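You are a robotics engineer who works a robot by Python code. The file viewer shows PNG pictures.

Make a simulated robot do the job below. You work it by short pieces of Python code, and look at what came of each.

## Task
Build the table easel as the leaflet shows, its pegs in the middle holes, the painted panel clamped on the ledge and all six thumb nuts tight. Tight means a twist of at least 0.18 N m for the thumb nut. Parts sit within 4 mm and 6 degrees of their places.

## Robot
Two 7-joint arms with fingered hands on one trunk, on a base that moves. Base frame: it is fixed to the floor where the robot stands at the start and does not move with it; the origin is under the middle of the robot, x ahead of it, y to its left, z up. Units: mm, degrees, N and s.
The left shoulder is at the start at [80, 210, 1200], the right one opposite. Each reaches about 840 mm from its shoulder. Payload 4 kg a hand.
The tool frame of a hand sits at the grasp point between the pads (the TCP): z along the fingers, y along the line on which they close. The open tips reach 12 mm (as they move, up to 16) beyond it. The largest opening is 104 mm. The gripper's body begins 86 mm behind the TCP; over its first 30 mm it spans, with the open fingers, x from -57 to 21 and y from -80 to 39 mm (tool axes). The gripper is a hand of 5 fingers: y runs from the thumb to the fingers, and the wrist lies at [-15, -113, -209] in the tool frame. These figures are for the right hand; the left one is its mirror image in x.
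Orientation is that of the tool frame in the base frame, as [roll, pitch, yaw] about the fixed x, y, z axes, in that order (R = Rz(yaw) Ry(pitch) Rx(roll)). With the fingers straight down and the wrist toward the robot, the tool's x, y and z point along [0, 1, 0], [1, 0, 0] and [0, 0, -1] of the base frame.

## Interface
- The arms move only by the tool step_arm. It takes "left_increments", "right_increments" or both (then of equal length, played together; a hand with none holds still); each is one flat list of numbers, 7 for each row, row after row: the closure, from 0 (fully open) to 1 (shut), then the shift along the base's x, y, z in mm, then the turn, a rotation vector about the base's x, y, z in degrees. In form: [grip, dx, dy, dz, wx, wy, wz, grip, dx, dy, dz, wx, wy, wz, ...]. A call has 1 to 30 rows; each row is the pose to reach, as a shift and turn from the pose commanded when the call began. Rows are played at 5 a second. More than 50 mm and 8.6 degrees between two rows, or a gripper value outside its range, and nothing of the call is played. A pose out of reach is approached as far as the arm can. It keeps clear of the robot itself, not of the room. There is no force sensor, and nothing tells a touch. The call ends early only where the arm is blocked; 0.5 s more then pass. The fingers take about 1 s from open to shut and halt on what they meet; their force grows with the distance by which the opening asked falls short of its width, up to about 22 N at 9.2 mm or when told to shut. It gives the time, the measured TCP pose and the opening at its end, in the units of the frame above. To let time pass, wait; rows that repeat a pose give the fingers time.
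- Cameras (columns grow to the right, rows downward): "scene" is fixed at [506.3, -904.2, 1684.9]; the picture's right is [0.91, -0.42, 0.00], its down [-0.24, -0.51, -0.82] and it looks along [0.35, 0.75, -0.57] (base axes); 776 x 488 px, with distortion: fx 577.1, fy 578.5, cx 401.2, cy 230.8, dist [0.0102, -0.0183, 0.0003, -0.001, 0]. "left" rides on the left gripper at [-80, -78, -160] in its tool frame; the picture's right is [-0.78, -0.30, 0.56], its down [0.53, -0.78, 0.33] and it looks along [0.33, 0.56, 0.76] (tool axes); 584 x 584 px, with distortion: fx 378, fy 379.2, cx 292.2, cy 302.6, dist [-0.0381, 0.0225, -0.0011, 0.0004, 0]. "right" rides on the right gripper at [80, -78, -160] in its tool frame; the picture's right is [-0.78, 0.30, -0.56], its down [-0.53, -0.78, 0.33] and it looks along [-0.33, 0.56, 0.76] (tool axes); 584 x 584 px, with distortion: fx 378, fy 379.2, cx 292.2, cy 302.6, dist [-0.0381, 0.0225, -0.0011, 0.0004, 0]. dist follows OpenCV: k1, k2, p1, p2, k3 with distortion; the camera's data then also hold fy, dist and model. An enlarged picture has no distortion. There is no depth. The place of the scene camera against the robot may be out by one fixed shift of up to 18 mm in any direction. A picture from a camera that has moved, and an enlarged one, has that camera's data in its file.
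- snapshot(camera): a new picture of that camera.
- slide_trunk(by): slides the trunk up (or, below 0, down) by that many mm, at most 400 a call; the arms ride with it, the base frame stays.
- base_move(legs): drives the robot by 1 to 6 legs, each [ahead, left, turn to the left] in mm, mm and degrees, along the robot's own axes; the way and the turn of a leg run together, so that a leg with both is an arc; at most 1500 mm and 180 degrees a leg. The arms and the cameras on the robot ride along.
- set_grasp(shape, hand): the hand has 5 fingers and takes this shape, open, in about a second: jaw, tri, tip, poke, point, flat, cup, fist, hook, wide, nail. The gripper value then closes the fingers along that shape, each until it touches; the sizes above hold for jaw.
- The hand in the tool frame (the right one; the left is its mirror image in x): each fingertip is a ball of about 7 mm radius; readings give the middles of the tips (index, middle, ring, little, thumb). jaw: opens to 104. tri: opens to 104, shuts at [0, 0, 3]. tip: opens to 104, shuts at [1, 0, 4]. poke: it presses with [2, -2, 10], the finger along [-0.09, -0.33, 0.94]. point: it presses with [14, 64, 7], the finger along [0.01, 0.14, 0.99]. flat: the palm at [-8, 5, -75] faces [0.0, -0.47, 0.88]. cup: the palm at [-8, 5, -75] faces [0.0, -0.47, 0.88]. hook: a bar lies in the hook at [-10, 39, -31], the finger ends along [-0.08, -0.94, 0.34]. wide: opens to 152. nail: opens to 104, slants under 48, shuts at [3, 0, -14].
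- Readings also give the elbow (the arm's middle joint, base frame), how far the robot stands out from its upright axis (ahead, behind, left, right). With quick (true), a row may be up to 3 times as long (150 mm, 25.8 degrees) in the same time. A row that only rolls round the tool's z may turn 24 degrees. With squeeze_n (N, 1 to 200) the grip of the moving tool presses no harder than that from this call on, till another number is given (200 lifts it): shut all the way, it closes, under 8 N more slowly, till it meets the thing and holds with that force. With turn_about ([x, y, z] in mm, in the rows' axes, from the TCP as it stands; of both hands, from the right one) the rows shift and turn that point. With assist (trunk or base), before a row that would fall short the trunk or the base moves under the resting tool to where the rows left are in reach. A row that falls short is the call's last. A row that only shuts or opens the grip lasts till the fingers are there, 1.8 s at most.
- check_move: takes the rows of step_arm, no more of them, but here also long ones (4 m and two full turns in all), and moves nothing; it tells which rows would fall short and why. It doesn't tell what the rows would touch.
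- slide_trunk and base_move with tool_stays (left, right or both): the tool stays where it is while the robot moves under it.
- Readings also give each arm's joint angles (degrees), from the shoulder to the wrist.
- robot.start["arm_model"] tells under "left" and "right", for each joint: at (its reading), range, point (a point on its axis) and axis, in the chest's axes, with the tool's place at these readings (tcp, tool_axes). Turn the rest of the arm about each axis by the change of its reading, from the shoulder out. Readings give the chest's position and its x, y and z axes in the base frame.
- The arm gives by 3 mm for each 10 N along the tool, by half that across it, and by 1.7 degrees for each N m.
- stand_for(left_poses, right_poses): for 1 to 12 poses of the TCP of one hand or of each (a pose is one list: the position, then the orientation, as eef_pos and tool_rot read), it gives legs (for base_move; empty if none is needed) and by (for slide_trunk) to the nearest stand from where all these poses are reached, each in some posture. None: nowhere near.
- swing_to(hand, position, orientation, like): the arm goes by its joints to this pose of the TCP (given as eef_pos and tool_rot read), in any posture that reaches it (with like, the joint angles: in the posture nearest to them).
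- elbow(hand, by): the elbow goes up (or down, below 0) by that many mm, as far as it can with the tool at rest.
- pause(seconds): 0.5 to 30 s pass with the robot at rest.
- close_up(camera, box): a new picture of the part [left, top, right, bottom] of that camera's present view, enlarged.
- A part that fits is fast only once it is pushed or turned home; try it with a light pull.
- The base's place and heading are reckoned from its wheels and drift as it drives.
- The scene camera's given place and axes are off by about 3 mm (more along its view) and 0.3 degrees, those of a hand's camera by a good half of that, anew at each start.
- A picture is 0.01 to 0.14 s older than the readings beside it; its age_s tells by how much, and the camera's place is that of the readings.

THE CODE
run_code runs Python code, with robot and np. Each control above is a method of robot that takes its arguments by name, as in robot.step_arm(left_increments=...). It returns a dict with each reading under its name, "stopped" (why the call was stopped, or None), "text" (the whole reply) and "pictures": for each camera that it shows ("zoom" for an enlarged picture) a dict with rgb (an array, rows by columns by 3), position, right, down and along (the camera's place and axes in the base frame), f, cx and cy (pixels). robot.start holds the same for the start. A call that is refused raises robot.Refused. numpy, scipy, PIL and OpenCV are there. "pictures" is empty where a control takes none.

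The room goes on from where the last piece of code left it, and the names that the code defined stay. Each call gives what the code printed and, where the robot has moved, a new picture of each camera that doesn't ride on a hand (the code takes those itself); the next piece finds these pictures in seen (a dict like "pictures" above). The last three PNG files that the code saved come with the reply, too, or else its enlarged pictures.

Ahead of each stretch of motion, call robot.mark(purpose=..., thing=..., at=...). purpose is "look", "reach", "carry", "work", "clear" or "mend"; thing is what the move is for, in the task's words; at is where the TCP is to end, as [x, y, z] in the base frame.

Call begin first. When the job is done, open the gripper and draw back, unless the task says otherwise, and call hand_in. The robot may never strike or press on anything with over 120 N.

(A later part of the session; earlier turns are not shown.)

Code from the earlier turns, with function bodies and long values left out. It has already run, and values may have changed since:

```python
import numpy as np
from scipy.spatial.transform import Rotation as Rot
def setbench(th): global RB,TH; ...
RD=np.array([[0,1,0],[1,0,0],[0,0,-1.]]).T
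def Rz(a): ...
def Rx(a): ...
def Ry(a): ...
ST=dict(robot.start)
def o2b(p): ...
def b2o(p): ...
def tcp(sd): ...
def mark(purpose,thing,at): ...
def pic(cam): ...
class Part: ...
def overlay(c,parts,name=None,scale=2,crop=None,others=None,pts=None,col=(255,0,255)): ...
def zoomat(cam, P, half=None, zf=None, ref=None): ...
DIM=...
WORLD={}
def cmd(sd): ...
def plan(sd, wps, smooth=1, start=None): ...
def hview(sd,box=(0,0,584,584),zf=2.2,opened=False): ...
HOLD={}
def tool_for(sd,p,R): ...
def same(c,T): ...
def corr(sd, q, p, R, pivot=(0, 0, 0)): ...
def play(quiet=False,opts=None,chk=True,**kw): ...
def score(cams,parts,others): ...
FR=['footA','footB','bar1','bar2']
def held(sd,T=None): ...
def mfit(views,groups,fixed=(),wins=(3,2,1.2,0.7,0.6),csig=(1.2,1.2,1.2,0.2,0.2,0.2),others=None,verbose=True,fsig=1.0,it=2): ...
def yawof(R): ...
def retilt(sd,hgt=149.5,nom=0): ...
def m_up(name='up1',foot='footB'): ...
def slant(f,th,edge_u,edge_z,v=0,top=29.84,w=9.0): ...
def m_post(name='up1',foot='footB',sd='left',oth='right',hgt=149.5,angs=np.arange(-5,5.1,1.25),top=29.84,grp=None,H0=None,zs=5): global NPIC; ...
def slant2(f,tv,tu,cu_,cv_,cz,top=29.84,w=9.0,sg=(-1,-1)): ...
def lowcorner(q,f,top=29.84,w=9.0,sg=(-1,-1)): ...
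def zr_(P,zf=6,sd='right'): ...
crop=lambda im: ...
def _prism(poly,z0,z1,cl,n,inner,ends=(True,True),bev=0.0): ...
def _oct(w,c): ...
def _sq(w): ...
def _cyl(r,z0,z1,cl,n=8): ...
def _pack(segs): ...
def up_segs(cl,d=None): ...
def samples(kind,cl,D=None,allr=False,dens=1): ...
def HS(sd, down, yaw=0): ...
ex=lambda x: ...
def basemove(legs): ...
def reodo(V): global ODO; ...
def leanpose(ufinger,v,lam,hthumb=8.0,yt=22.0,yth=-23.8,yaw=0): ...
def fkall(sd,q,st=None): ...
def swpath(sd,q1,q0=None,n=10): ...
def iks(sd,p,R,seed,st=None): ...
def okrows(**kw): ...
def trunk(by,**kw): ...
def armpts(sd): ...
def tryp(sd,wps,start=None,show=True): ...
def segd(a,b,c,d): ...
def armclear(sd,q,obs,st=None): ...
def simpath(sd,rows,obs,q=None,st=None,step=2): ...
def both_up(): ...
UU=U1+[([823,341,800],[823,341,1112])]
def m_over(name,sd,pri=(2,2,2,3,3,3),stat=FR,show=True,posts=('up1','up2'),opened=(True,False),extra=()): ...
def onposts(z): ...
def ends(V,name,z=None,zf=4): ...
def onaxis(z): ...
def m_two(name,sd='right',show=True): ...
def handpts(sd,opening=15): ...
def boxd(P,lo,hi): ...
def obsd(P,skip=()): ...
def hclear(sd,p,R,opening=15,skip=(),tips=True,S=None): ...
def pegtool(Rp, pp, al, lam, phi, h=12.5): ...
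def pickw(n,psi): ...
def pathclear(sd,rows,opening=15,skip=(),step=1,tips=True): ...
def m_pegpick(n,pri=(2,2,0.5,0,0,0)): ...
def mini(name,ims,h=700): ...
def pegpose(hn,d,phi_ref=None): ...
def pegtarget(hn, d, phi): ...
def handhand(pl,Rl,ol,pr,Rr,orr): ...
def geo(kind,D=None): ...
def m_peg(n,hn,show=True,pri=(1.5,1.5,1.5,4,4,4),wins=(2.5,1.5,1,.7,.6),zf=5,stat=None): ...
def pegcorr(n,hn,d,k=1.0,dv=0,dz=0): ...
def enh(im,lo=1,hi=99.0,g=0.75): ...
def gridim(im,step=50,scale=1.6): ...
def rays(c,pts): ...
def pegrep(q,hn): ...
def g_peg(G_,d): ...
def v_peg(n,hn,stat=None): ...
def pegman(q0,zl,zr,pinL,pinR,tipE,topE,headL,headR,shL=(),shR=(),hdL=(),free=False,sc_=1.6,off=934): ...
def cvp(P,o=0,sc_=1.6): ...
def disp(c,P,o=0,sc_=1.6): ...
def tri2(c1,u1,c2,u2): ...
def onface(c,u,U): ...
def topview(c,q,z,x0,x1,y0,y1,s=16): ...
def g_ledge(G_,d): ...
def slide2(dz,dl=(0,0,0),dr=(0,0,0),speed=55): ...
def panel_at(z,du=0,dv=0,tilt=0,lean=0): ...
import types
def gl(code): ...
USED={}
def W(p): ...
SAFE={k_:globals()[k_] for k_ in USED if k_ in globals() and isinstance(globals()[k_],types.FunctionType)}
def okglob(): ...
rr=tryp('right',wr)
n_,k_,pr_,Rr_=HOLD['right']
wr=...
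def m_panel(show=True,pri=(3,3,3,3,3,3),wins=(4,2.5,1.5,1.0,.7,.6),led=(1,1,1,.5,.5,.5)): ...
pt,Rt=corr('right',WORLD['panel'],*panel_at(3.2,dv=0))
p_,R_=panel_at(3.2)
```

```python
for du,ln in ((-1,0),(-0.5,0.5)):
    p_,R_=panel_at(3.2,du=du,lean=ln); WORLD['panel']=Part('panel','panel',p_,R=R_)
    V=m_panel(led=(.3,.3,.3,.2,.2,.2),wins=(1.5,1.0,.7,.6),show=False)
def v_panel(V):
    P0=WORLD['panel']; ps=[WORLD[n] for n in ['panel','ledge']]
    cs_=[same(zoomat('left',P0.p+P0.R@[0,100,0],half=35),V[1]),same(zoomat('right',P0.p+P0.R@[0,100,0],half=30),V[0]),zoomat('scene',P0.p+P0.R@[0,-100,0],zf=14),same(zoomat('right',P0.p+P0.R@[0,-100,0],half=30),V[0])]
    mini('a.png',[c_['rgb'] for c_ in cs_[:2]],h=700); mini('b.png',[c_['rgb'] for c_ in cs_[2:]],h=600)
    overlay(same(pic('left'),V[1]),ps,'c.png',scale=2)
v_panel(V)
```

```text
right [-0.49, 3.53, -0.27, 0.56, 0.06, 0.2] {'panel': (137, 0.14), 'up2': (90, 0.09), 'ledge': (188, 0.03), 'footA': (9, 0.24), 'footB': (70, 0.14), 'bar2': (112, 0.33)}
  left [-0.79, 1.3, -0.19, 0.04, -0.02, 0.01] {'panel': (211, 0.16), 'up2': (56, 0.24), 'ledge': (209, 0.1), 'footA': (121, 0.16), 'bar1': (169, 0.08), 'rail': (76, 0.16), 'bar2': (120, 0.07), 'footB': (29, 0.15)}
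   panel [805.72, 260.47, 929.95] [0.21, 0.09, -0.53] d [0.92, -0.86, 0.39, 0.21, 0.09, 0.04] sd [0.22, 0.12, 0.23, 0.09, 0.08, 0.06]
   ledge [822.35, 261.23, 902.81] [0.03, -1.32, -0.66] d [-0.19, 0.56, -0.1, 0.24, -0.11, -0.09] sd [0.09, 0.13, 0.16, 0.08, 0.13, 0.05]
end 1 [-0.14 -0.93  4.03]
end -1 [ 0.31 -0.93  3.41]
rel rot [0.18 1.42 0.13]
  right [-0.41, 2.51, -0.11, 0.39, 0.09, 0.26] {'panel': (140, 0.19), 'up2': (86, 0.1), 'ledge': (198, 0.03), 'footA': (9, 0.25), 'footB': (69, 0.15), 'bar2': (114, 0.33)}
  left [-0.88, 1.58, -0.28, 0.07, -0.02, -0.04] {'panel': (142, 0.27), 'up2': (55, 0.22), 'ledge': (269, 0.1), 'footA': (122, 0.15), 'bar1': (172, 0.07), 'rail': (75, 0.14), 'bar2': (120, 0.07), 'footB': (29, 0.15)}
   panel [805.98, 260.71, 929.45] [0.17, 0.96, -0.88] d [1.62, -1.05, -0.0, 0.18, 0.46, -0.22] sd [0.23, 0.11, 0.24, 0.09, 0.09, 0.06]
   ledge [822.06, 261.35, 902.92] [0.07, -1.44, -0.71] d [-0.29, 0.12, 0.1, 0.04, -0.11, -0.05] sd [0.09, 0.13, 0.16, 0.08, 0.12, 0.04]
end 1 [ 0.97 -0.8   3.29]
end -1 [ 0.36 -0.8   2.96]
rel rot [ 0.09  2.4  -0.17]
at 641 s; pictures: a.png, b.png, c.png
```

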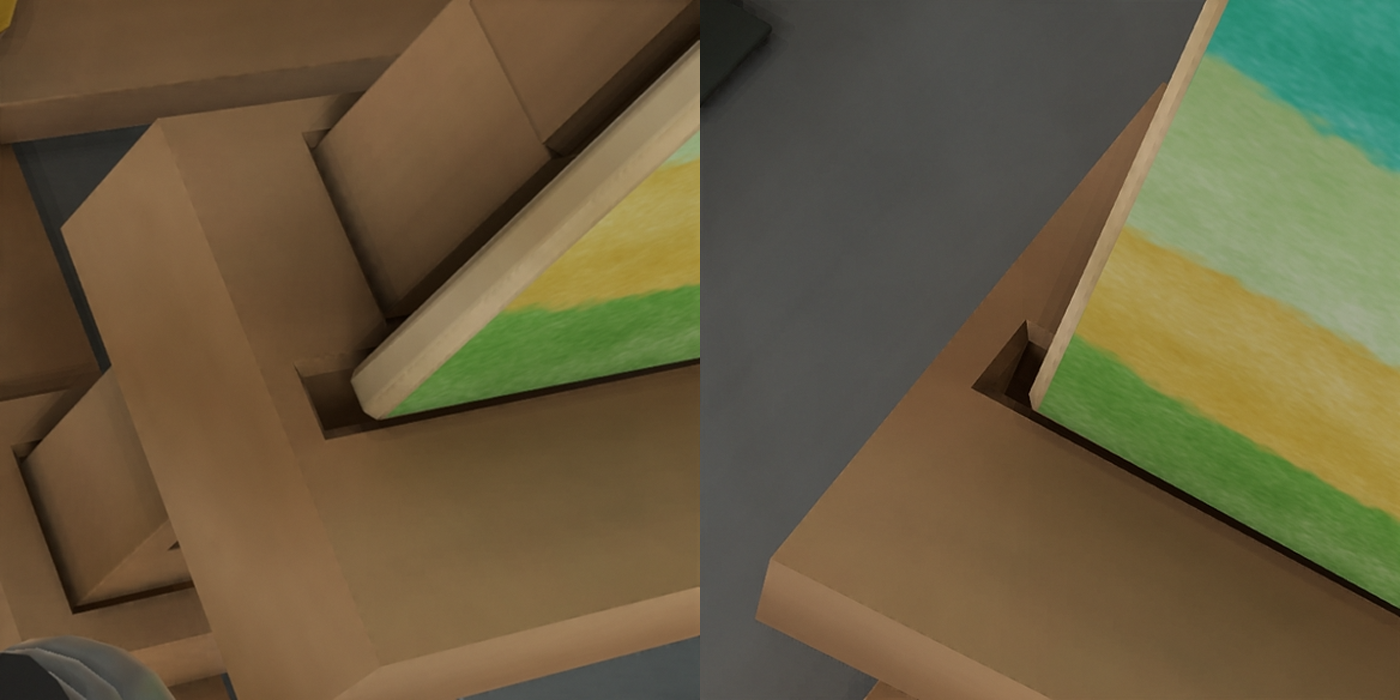

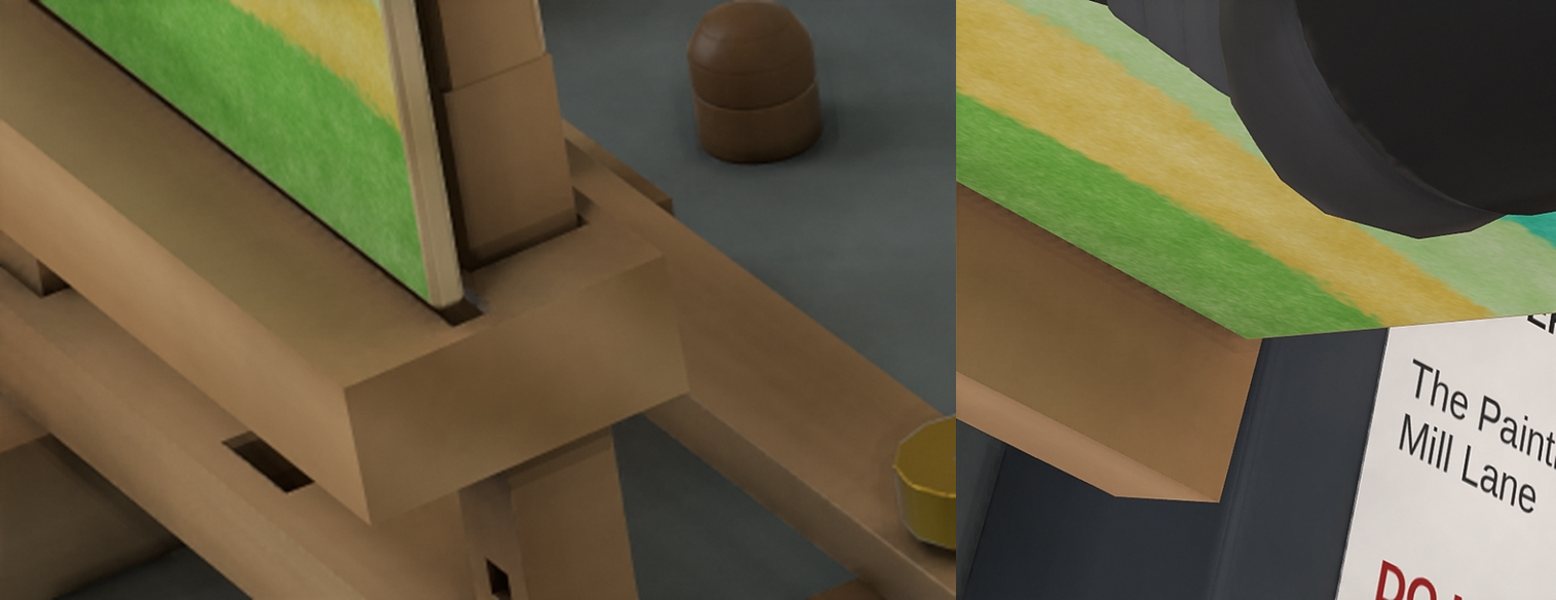

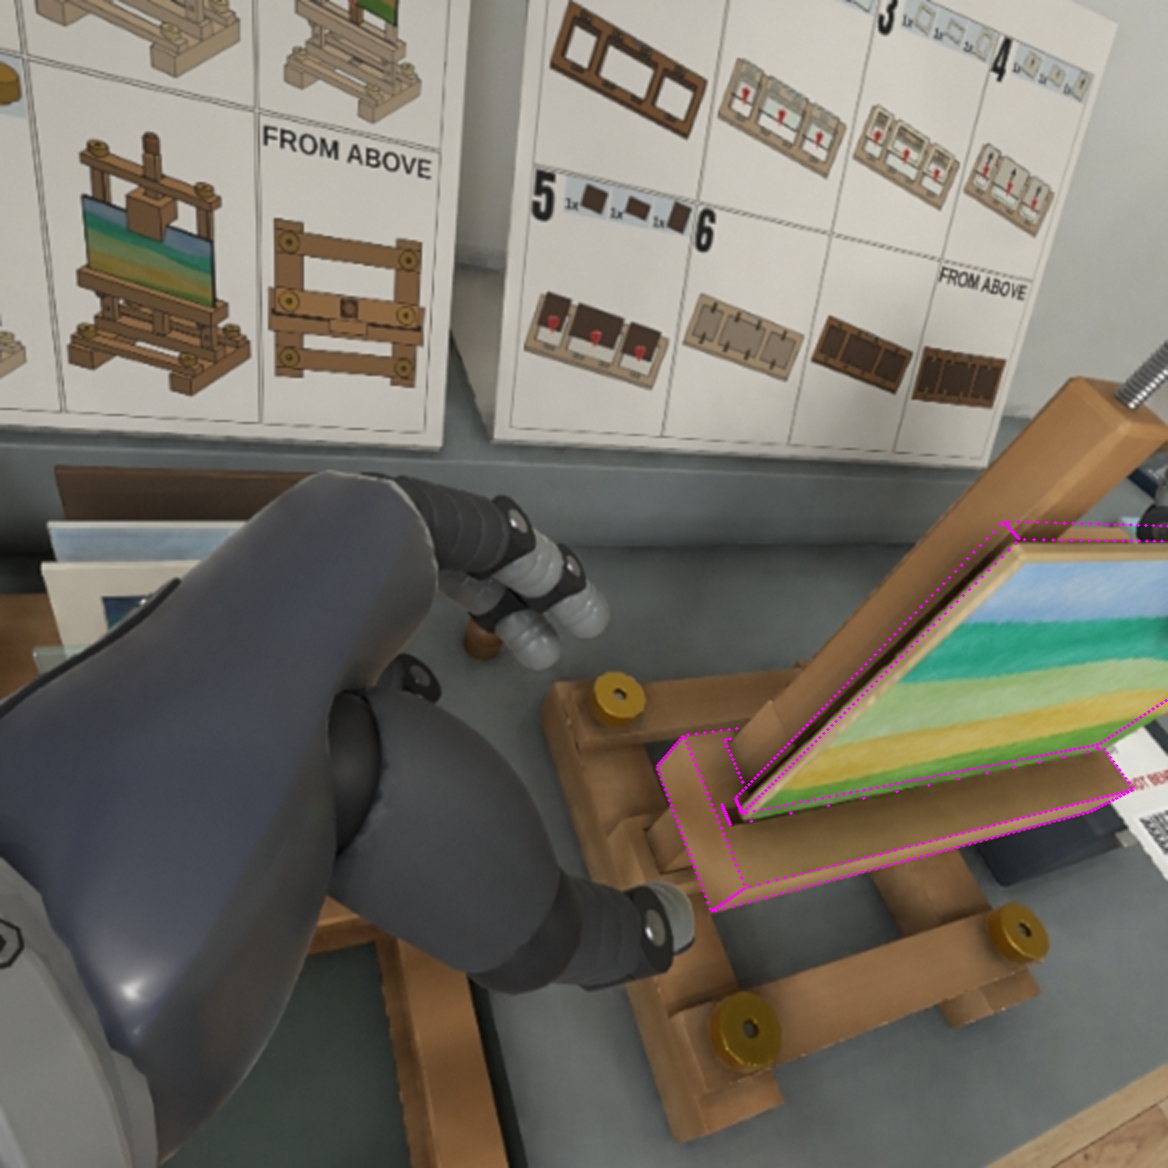

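```python
WORLD['ledge']=Part('ledge','ledge',[822.47,260.8,903.0],R=Rz(-0.58)@Ry(-1.15)@Rx(-0.1))
for du,ln in ((-1.2,-0.6),(-1.5,-0.2),(-0.8,-1.0)):
    p_,R_=panel_at(3.2,du=du,lean=ln); WORLD['panel']=Part('panel','panel',p_,R=R_)
    V=m_panel(led=(.3,.3,.3,.2,.2,.2),wins=(2,1.5,1.0,.7,.6),show=True)
```

```text
right [-0.24, 3.86, -1.22, 0.65, -0.16, 0.05] {'panel': (253, 0.04), 'up2': (98, 0.06), 'ledge': (176, 0.03), 'footA': (27, 0.25), 'footB': (91, 0.1), 'bar2': (118, 0.38)}
  left [-0.87, 1.72, -0.16, 0.1, -0.05, -0.02] {'up2': (57, 0.32), 'panel': (204, 0.24), 'ledge': (196, 0.14), 'footA': (140, 0.21), 'bar1': (170, 0.06), 'rail': (87, 0.14), 'bar2': (120, 0.07), 'footB': (29, 0.11)}
   panel [804.47, 259.47, 929.0] [-0.76, 0.2, -1.2] d [1.32, -0.11, -0.68, -0.75, 0.81, -0.62] sd [0.2, 0.1, 0.2, 0.07, 0.06, 0.05]
   ledge [822.62, 260.72, 902.65] [-0.07, -1.21, -0.46] d [0.15, -0.08, -0.35, 0.03, -0.06, 0.12] sd [0.09, 0.09, 0.15, 0.08, 0.13, 0.05]
end 1 [-0.25 -1.45  1.71]
end -1 [-2.77 -1.42  4.15]
rel rot [-0.7   1.41 -0.74]
  right [-0.39, 3.71, -1.58, 0.65, -0.14, 0.01] {'panel': (215, 0.08), 'up2': (98, 0.08), 'ledge': (182, 0.05), 'footA': (25, 0.28), 'footB': (91, 0.11), 'bar2': (118, 0.35)}
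  left [-0.61, 1.9, -0.42, 0.12, -0.09, -0.05] {'up2': (53, 0.24), 'panel': (193, 0.26), 'ledge': (219, 0.16), 'footA': (134, 0.22), 'footB': (33, 0.11), 'bar1': (167, 0.09), 'rail': (83, 0.18), 'bar2': (83, 0.09)}
   panel [805.14, 259.95, 927.11] [-0.01, 0.46, -0.84] d [1.85, -0.95, -2.2, -0.0, 0.66, -0.39] sd [0.2, 0.14, 0.22, 0.09, 0.06, 0.05]
   ledge [822.6, 260.8, 902.55] [-0.12, -1.17, -0.4] d [-0.02, 0.07, -0.1, -0.04, 0.04, 0.05] sd [0.08, 0.09, 0.14, 0.08, 0.13, 0.05]
end 1 [-0.12 -1.02  1.27]
end -1 [-1.65 -1.01  0.93]
rel rot [ 0.1   1.63 -0.44]
  right [-0.18, 2.94, -0.54, 0.54, -0.2, 0.02] {'panel': (194, 0.1), 'up2': (94, 0.06), 'ledge': (194, 0.04), 'footA': (25, 0.07), 'footB': (92, 0.11), 'bar2': (116, 0.24)}
  left [-1.16, 1.84, -0.06, 0.1, -0.0, -0.06] {'up2': (60, 0.29), 'panel': (203, 0.29), 'ledge': (282, 0.14), 'footA': (133, 0.22), 'bar1': (170, 0.07), 'rail': (82, 0.14), 'bar2': (83, 0.08), 'footB': (29, 0.15)}
   panel [805.58, 259.61, 928.93] [-0.7, -0.67, -1.15] d [0.99, 0.0, -0.29, -0.69, 0.34, -0.76] sd [0.21, 0.1, 0.21, 0.08, 0.08, 0.06]
   ledge [822.28, 260.67, 902.48] [-0.02, -1.32, -0.42] d [-0.32, -0.13, -0.07, 0.1, -0.16, -0.02] sd [0.08, 0.08, 0.13, 0.07, 0.12, 0.04]
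end 1 [ 1.25 -1.2   1.8 ]
end -1 [-1.27 -1.17  4.25]
rel rot [-0.7   0.65 -0.73]
at 641 s; pictures: a.png, b.png
```

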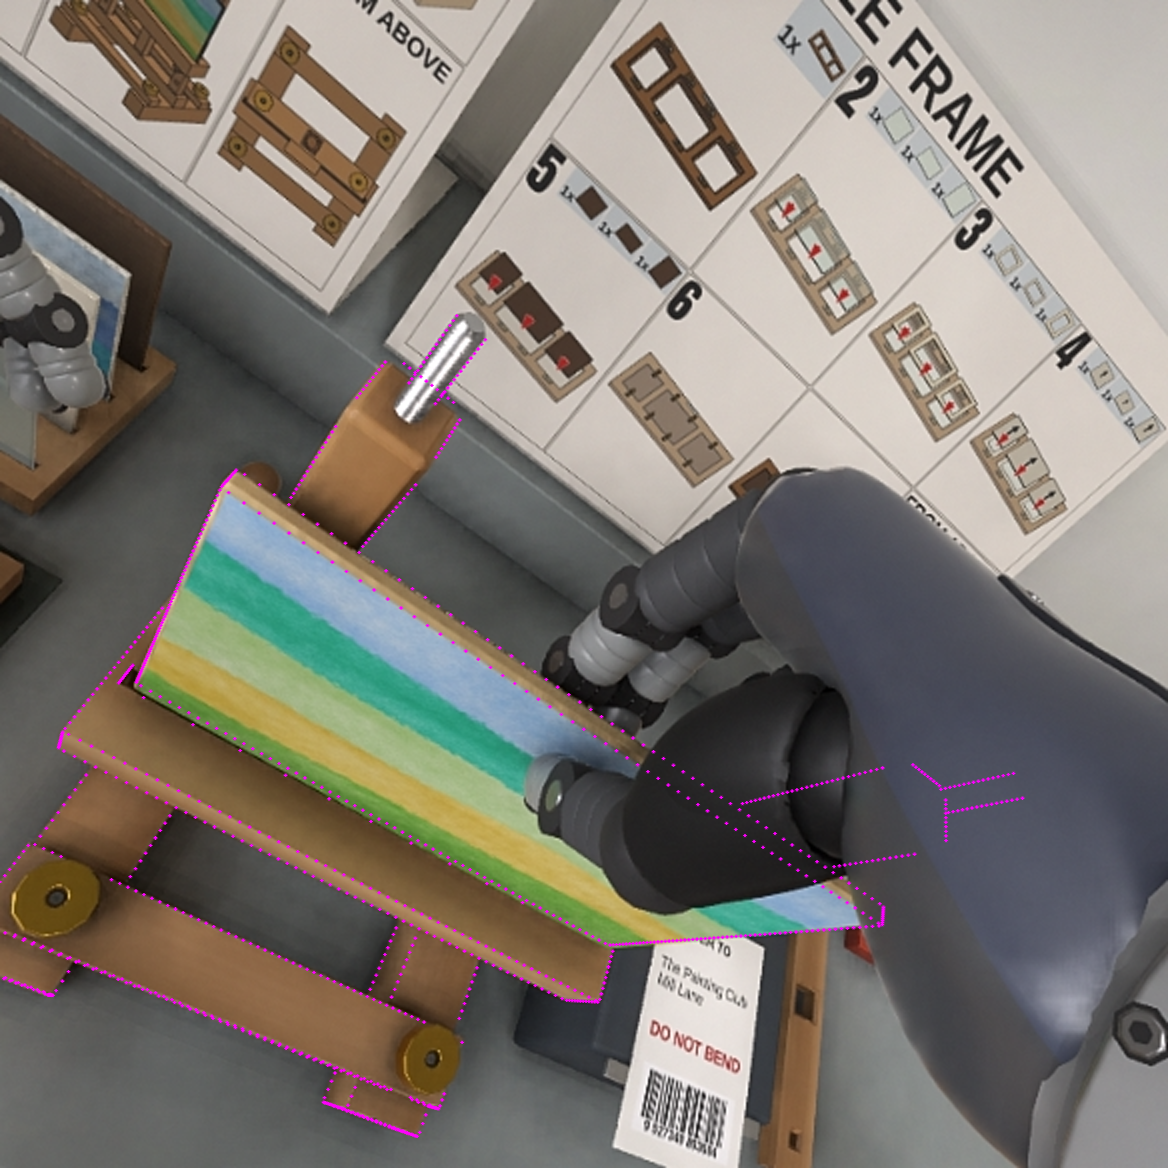

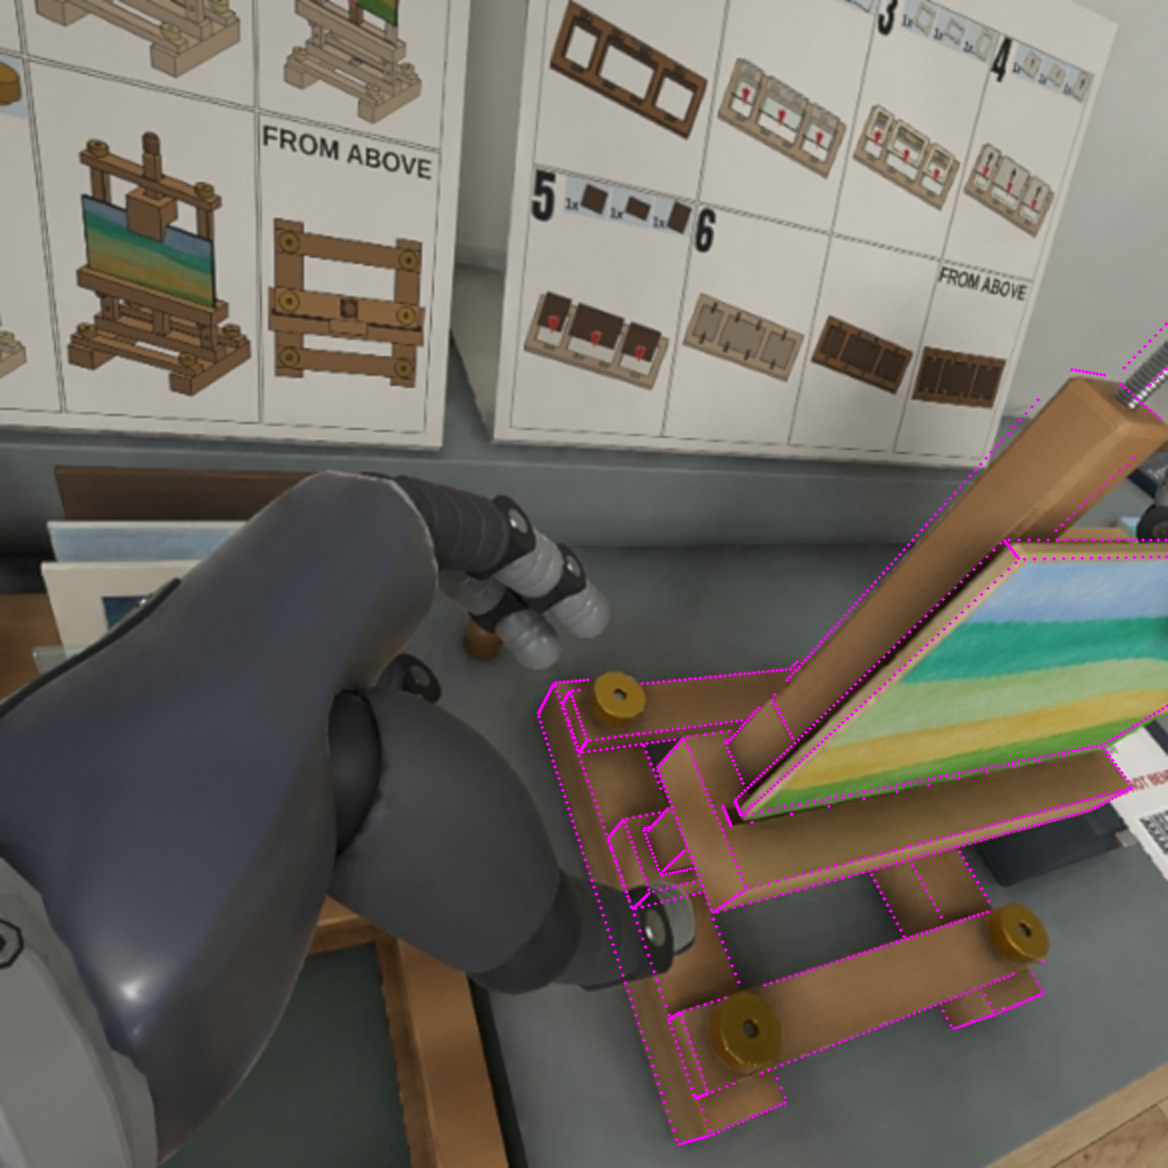

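```python
def setx(T,x):
    for t_ in T: t_['x']=np.array(x,float)
    return T
XL=[-1.2,4.03,-1.05,.33,-.14,-.43]; XR=[-0.3,3.8,-1.2,.62,-.16,.06]
def m_panel(show=True,pri=(3,3,3,3,3,3),wins=(2,1.5,1.0,.7,.6),led=(.3,.3,.3,.2,.2,.2),sc_=False):
    VL=setx(hview('left',opened=True),XL); VR=setx(hview('right'),XR)
    P0=WORLD['panel']
    V=mfit([VR,VL],[(['panel'],pri,P0.p+P0.R[:,2]*110),(['ledge'],led)],fixed=FR+['rail','up1','up2'],csig=(2,2,2,.2,.2,.2),wins=wins)
    P0=WORLD['panel']; L=WORLD['ledge']
    for s in (1,-1):
        e=L.R.T@(P0.p+P0.R@[0,s*100,0]-L.p)-[-DIM['ledge']['G'],0,DIM['ledge']['H']]; print('end',s,(e-[0,s*100,0]).round(2))
    print('rel rot',Rot.from_matrix(L.R.T@P0.R).as_euler('xyz',degrees=True).round(2))
    if show:
        ps=[WORLD[n] for n in ['panel','ledge','up1','up2','rail']+FR]
        overlay(same(pic('right'),V[0]),ps,'a.png',scale=2); overlay(same(pic('left'),V[1]),ps,'b.png',scale=2)
    return V
for du,ln in ((-1.2,-0.6),(-1.5,-0.2),(-0.5,-1.0)):
    WORLD['ledge']=Part('ledge','ledge',[822.47,260.8,903.0],R=Rz(-0.58)@Ry(-1.15)@Rx(-0.15))
    p_,R_=panel_at(3.2,du=du,lean=ln); WORLD['panel']=Part('panel','panel',p_,R=R_)
    V=m_panel()
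```

```text
right [-0.24, 3.42, -1.55, 0.58, -0.15, 0.07] {'panel': (256, 0.06), 'up2': (98, 0.07), 'ledge': (172, 0.04), 'footA': (27, 0.25), 'footB': (92, 0.11), 'bar2': (118, 0.37)}
  left [-1.02, 3.94, -1.07, 0.32, -0.17, -0.43] {'up2': (155, 0.12), 'panel': (281, 0.09), 'ledge': (306, 0.06), 'footA': (146, 0.14), 'footB': (37, 0.19), 'bar1': (171, 0.13), 'rail': (86, 0.16), 'bar2': (82, 0.19)}
   panel [804.11, 259.35, 929.96] [-0.79, 0.12, -1.07] d [0.79, -0.19, 0.28, -0.78, 0.73, -0.5] sd [0.11, 0.09, 0.16, 0.06, 0.04, 0.04]
   ledge [822.54, 260.76, 902.97] [-0.23, -1.21, -0.55] d [0.07, -0.04, -0.03, -0.08, -0.06, 0.03] sd [0.06, 0.08, 0.13, 0.07, 0.1, 0.03]
end 1 [-0.89 -1.71  2.58]
end -1 [-2.64 -1.69  4.57]
rel rot [-0.57  1.33 -0.52]
  right [-0.25, 3.41, -1.58, 0.58, -0.15, 0.07] {'panel': (256, 0.06), 'up2': (98, 0.07), 'ledge': (169, 0.04), 'footA': (27, 0.26), 'footB': (91, 0.11), 'bar2': (118, 0.36)}
  left [-1.0, 3.93, -1.09, 0.32, -0.17, -0.43] {'up2': (156, 0.11), 'panel': (279, 0.08), 'ledge': (306, 0.06), 'footA': (146, 0.16), 'footB': (37, 0.2), 'bar1': (170, 0.13), 'rail': (86, 0.16), 'bar2': (83, 0.19)}
   panel [804.11, 259.35, 929.99] [-0.79, 0.12, -1.07] d [0.32, -0.18, 0.3, -0.79, 0.33, -0.49] sd [0.11, 0.09, 0.16, 0.06, 0.04, 0.04]
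   ledge [822.54, 260.77, 902.96] [-0.24, -1.21, -0.55] d [0.07, -0.03, -0.04, -0.09, -0.06, 0.03] sd [0.06, 0.08, 0.13, 0.07, 0.1, 0.03]
end 1 [-0.89 -1.71  2.62]
end -1 [-2.65 -1.7   4.58]
rel rot [-0.56  1.33 -0.52]
  right [-0.25, 3.41, -1.6, 0.58, -0.14, 0.07] {'panel': (256, 0.06), 'up2': (98, 0.07), 'ledge': (172, 0.04), 'footA': (27, 0.28), 'footB': (91, 0.1), 'bar2': (118, 0.37)}
  left [-1.02, 3.94, -1.08, 0.32, -0.17, -0.44] {'up2': (154, 0.11), 'panel': (278, 0.08), 'ledge': (305, 0.06), 'footA': (145, 0.14), 'footB': (37, 0.2), 'bar1': (171, 0.13), 'rail': (87, 0.16), 'bar2': (82, 0.19)}
   panel [804.11, 259.36, 930.01] [-0.79, 0.12, -1.07] d [0.85, -0.19, 0.34, -0.77, 1.13, -0.5] sd [0.11, 0.09, 0.16, 0.06, 0.04, 0.04]
   ledge [822.54, 260.77, 902.97] [-0.24, -1.21, -0.55] d [0.07, -0.03, -0.03, -0.09, -0.06, 0.03] sd [0.06, 0.08, 0.13, 0.07, 0.1, 0.03]
end 1 [-0.89 -1.71  2.63]
end -1 [-2.65 -1.7   4.6 ]
rel rot [-0.56  1.33 -0.52]
at 641 s; pictures: a.png, b.png
```

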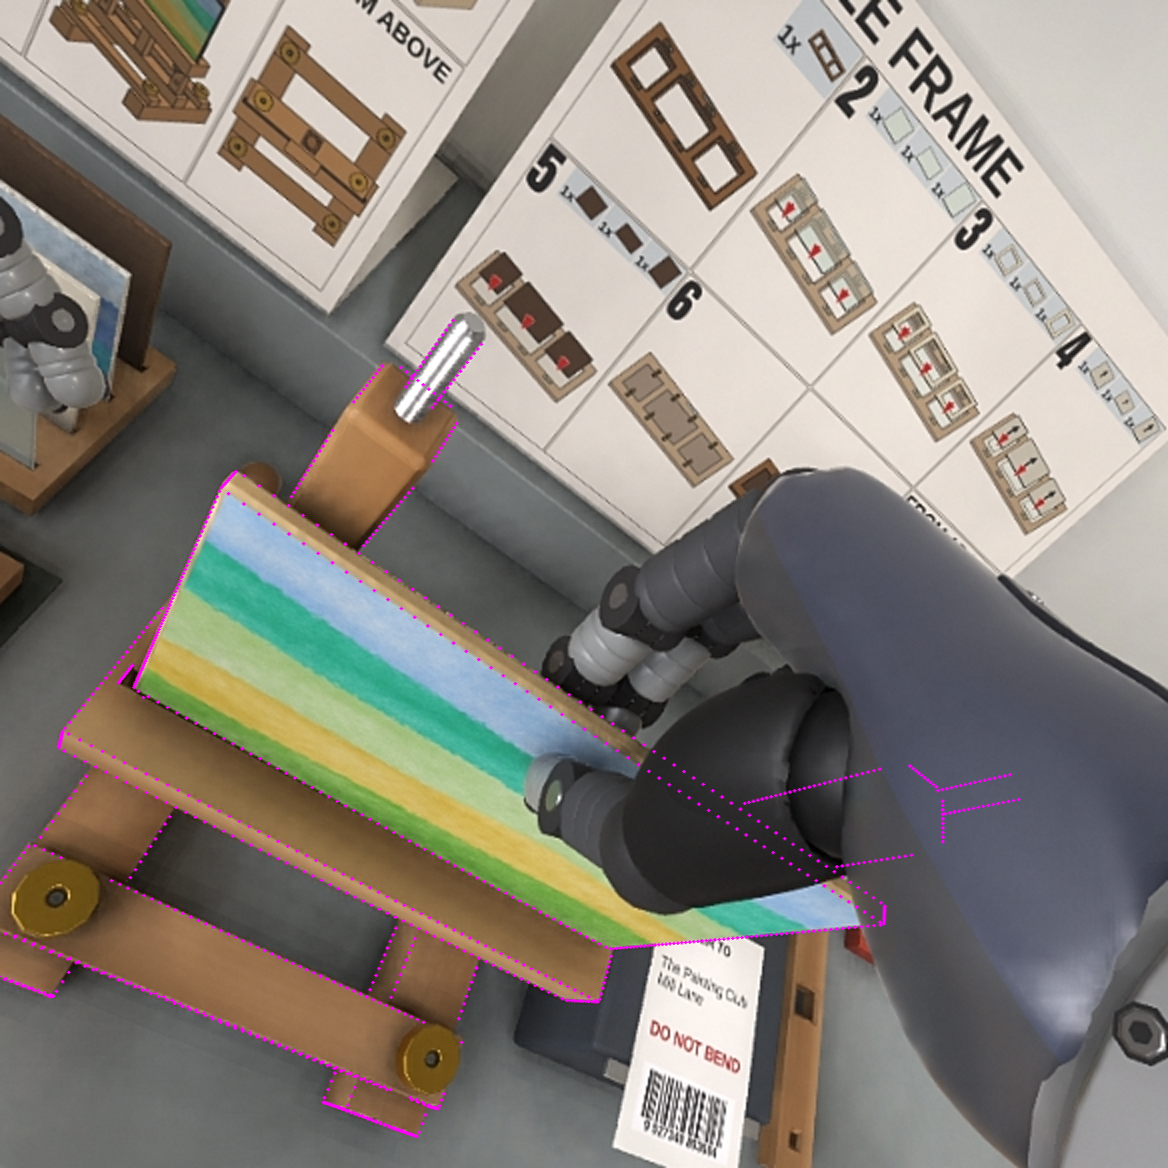

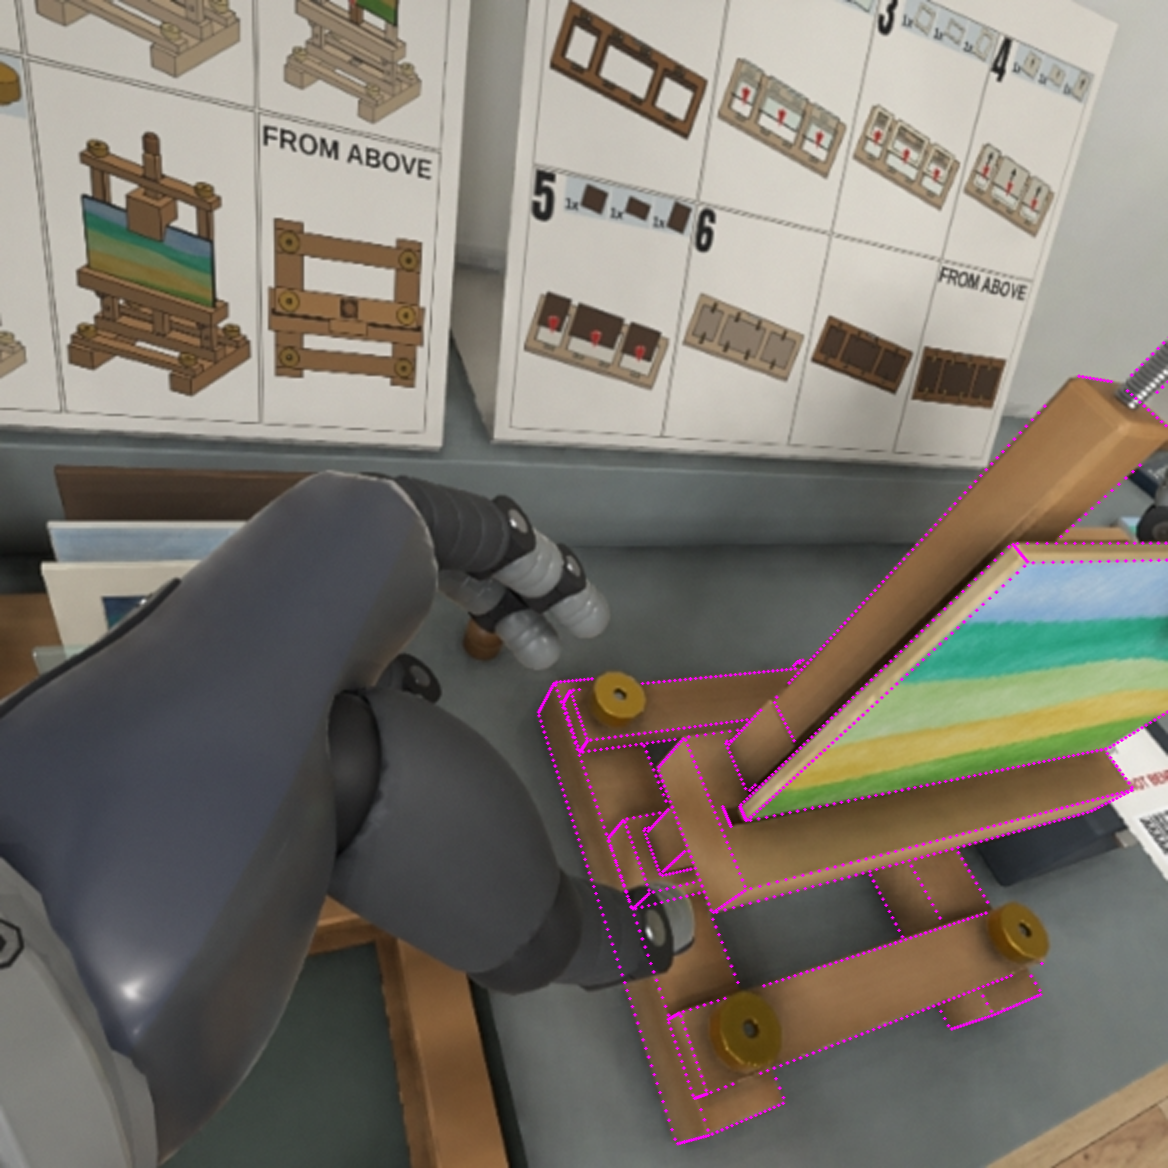

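```python
pt,Rt=corr('right',WORLD['panel'],*panel_at(2.4,tilt=-0.3,lean=-0.2))
print(pt-cmd('right')[0],Rot.from_matrix(Rt@RD.T).as_euler('xyz',degrees=True))
mark('carry','painted panel',pt-[0,0,14])
rows=[(pt,Rt,1.0),(pt,Rt,1.0)]+[(pt+[du,0,-dz],Rt,1.0) for du,dz in ((0,1.2),(0.4,2.4),(-0.4,3.6),(0.3,4.8),(0,6.0),(0,7.4))]
play(right=rows)
p_,R_=panel_at(-5,tilt=-0.3,lean=-0.2); WORLD['panel']=Part('panel','panel',p_,R=R_)
V=m_panel(show=False); v_panel(V); print(ST['right_fingertips'])
```

```text
[ 1.23  0.72 -1.18] [-0.16 -4.42  1.35]
right at [808.2, 260.7, 1029.1] off [4.0, -1.2, -3.1] [0.26, -0.17, -0.2] open 3.0 q [-33, 90, -105, 76, 54, -90, 112] t 643.1
  right [-0.28, 1.57, -0.23, 0.14, -0.2, 0.13] {'panel': (186, 0.04), 'up2': (116, 0.06), 'ledge': (176, 0.04), 'footA': (25, 0.09), 'footB': (93, 0.12), 'bar2': (116, 0.2)}
  left [-1.47, 1.78, 0.14, 0.08, -0.0, -0.11] {'up2': (148, 0.09), 'panel': (217, 0.07), 'ledge': (321, 0.06), 'footA': (147, 0.21), 'bar1': (166, 0.05), 'rail': (84, 0.14), 'bar2': (83, 0.11), 'footB': (30, 0.1)}
   panel [805.72, 260.97, 921.55] [0.01, -0.21, -0.84] d [-0.28, -0.65, 0.12, 0.31, -0.02, -0.28] sd [0.11, 0.09, 0.2, 0.07, 0.07, 0.04]
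   ledge [822.19, 260.59, 902.98] [-0.02, -1.15, -0.96] d [-0.34, -0.18, 0.0, 0.21, 0.06, -0.4] sd [0.06, 0.07, 0.12, 0.06, 0.1, 0.03]
end 1 [-0.24  0.1  -4.84]
end -1 [ 0.18  0.1  -4.96]
rel rot [0.03 0.93 0.12]
[[8.6, 5.8, 4.3], [-8.0, 5.1, 3.1], [-25.4, -4.5, -65.2], [-37.8, -5.6, -70.9], [-0.5, -8.6, 2.4]]
at 643 s; pictures: scene, a.png, b.png, c.png
```

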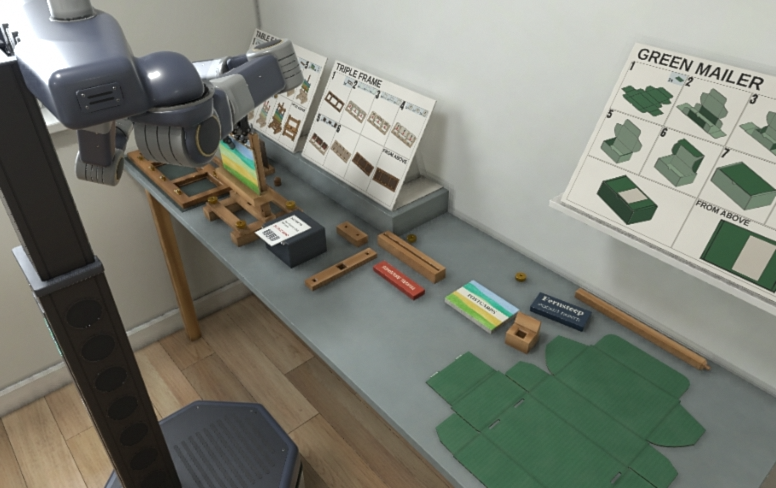

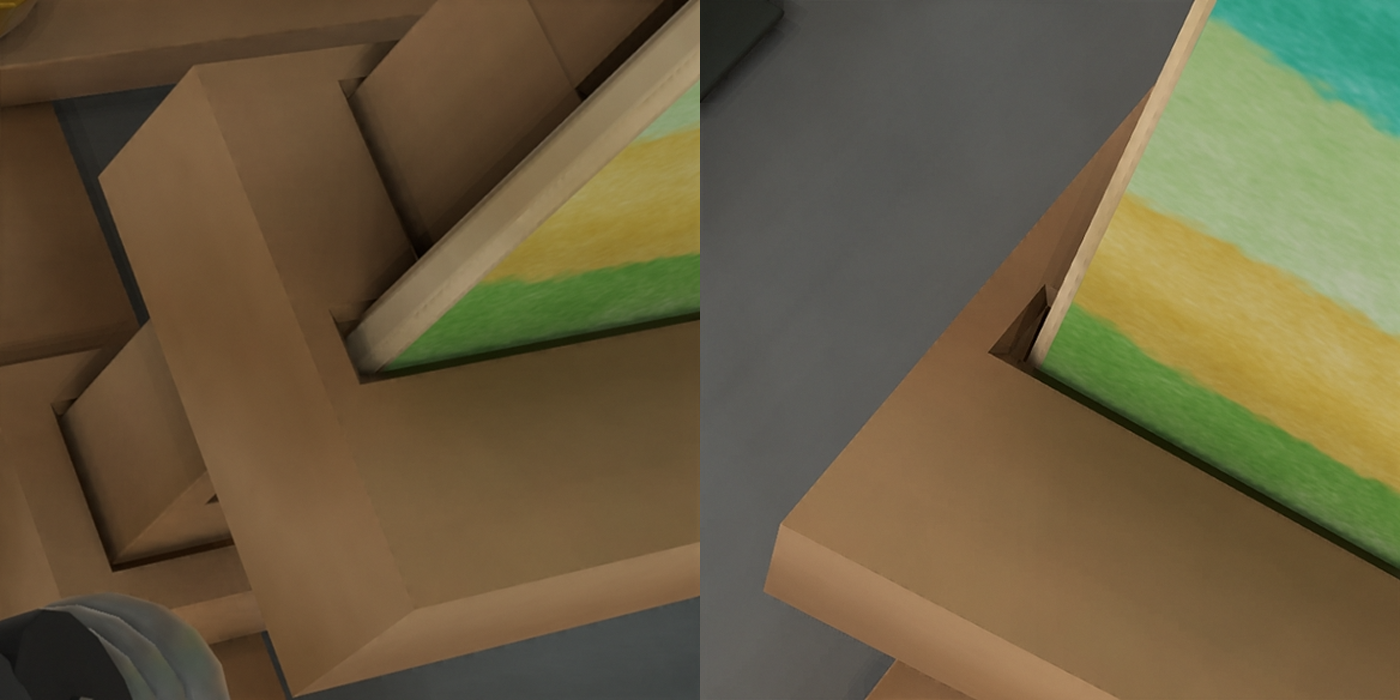

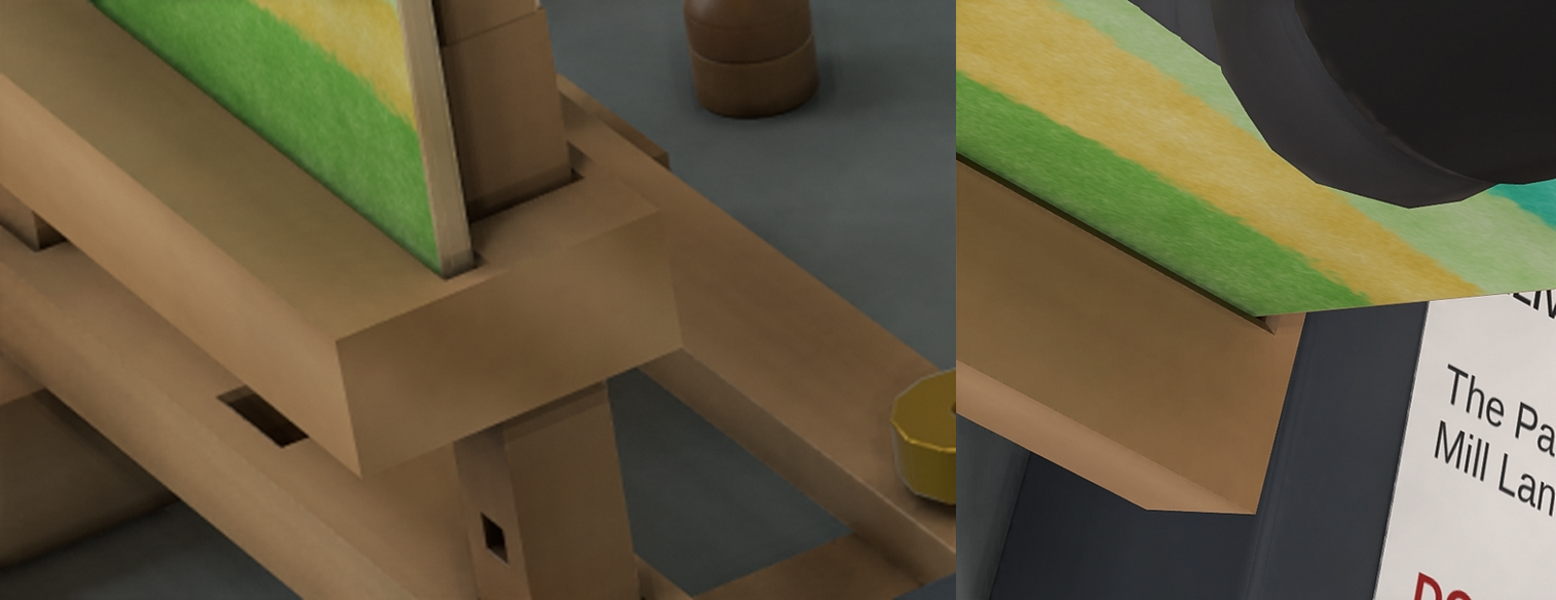

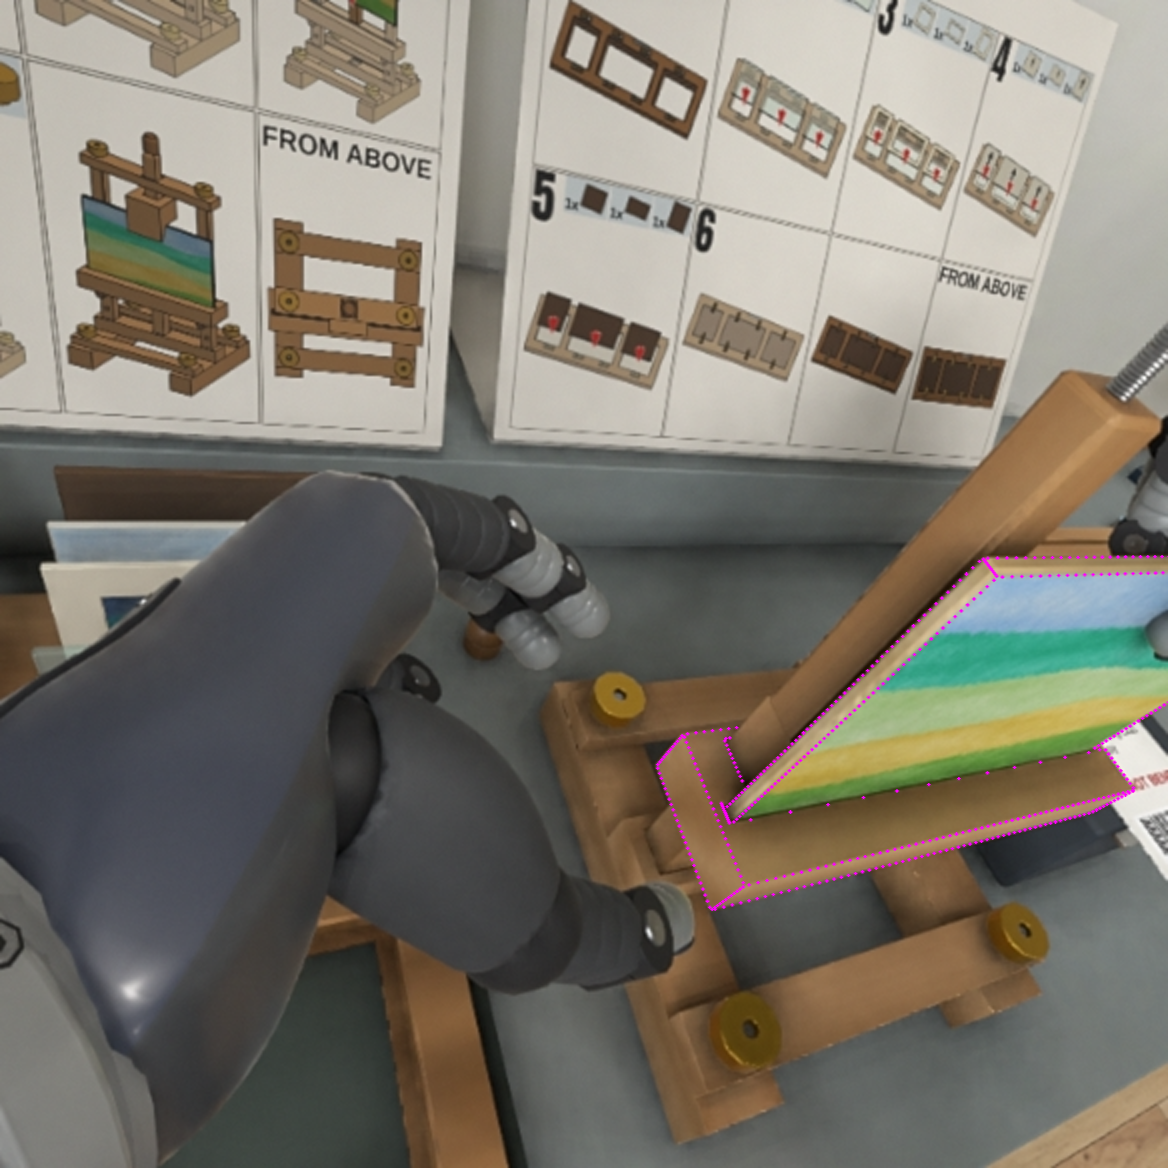

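```python
p,R=cmd('right')
play(right=plan('right',[(p+[0,0,-7],R,1,14,10)]))
P0=WORLD['panel']; z0=P0.p[2]
def panel_depth(guesses):
    P0=WORLD['panel']
    VL=setx(hview('left',opened=True),XL)
    c_=same(VL[0],V[1]); 
    T=[same(t_,V[1]) for t_ in VL]
    sc=[]
    for dz in guesses:
        q=Part('panel','panel',P0.p+[0,0,dz],R=P0.R); sc.append(score(T,[q],[WORLD['ledge']]))
    print(np.round(sc,0)); dz=guesses[int(np.argmax(sc))]
    WORLD['panel']=Part('panel','panel',P0.p+[0,0,dz],R=P0.R); return dz
print(panel_depth(np.arange(-8,0.1,1.0)))
XL=[-1.3,2.5,-0.4,.18,-.05,-.25]; XR=[-0.3,2,-0.5,.25,-.2,.1]
V=m_panel(show=False); v_panel(V); print(ST['right_fingertips'])
```

```text
right at [808.4, 262.6, 1022.3] off [4.2, 0.7, -2.9] [0.26, -0.07, -0.2] open 3.0 q [-33, 89, -105, 76, 54, -90, 113] t 644.4
[96. 88. 91. 93. 79. 84. 91. 83. 81.]
-8.0
  right [-1.14, -0.96, -0.88, 0.07, -0.11, -0.15] {'panel': (139, 0.06), 'up2': (132, 0.03), 'ledge': (128, 0.13), 'footA': (23, 0.02), 'footB': (32, 0.11), 'bar2': (42, 0.4)}
  left [-1.66, 1.84, 0.18, 0.08, 0.03, -0.13] {'up2': (154, 0.09), 'panel': (218, 0.07), 'ledge': (316, 0.07), 'footA': (146, 0.2), 'bar1': (169, 0.06), 'rail': (88, 0.11), 'bar2': (83, 0.13), 'footB': (29, 0.14)}
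   panel [805.84, 260.41, 913.61] [-0.07, -0.42, -0.82] d [-0.27, -0.4, 0.06, -0.08, -0.2, 0.01] sd [0.12, 0.09, 0.22, 0.08, 0.08, 0.04]
   ledge [822.21, 260.58, 902.99] [0.04, -1.11, -0.99] d [0.02, -0.01, 0.01, 0.06, 0.03, -0.03] sd [0.06, 0.08, 0.12, 0.06, 0.12, 0.04]
end 1 [ -0.38  -0.45 -13.04]
end -1 [  0.2   -0.45 -12.68]
rel rot [-0.1   0.69  0.16]
[[8.6, 5.8, 4.3], [-8.0, 5.1, 3.1], [-25.4, -4.5, -65.2], [-37.8, -5.6, -70.9], [-0.5, -8.6, 2.4]]
at 645 s; pictures: scene, a.png, b.png, c.png
```

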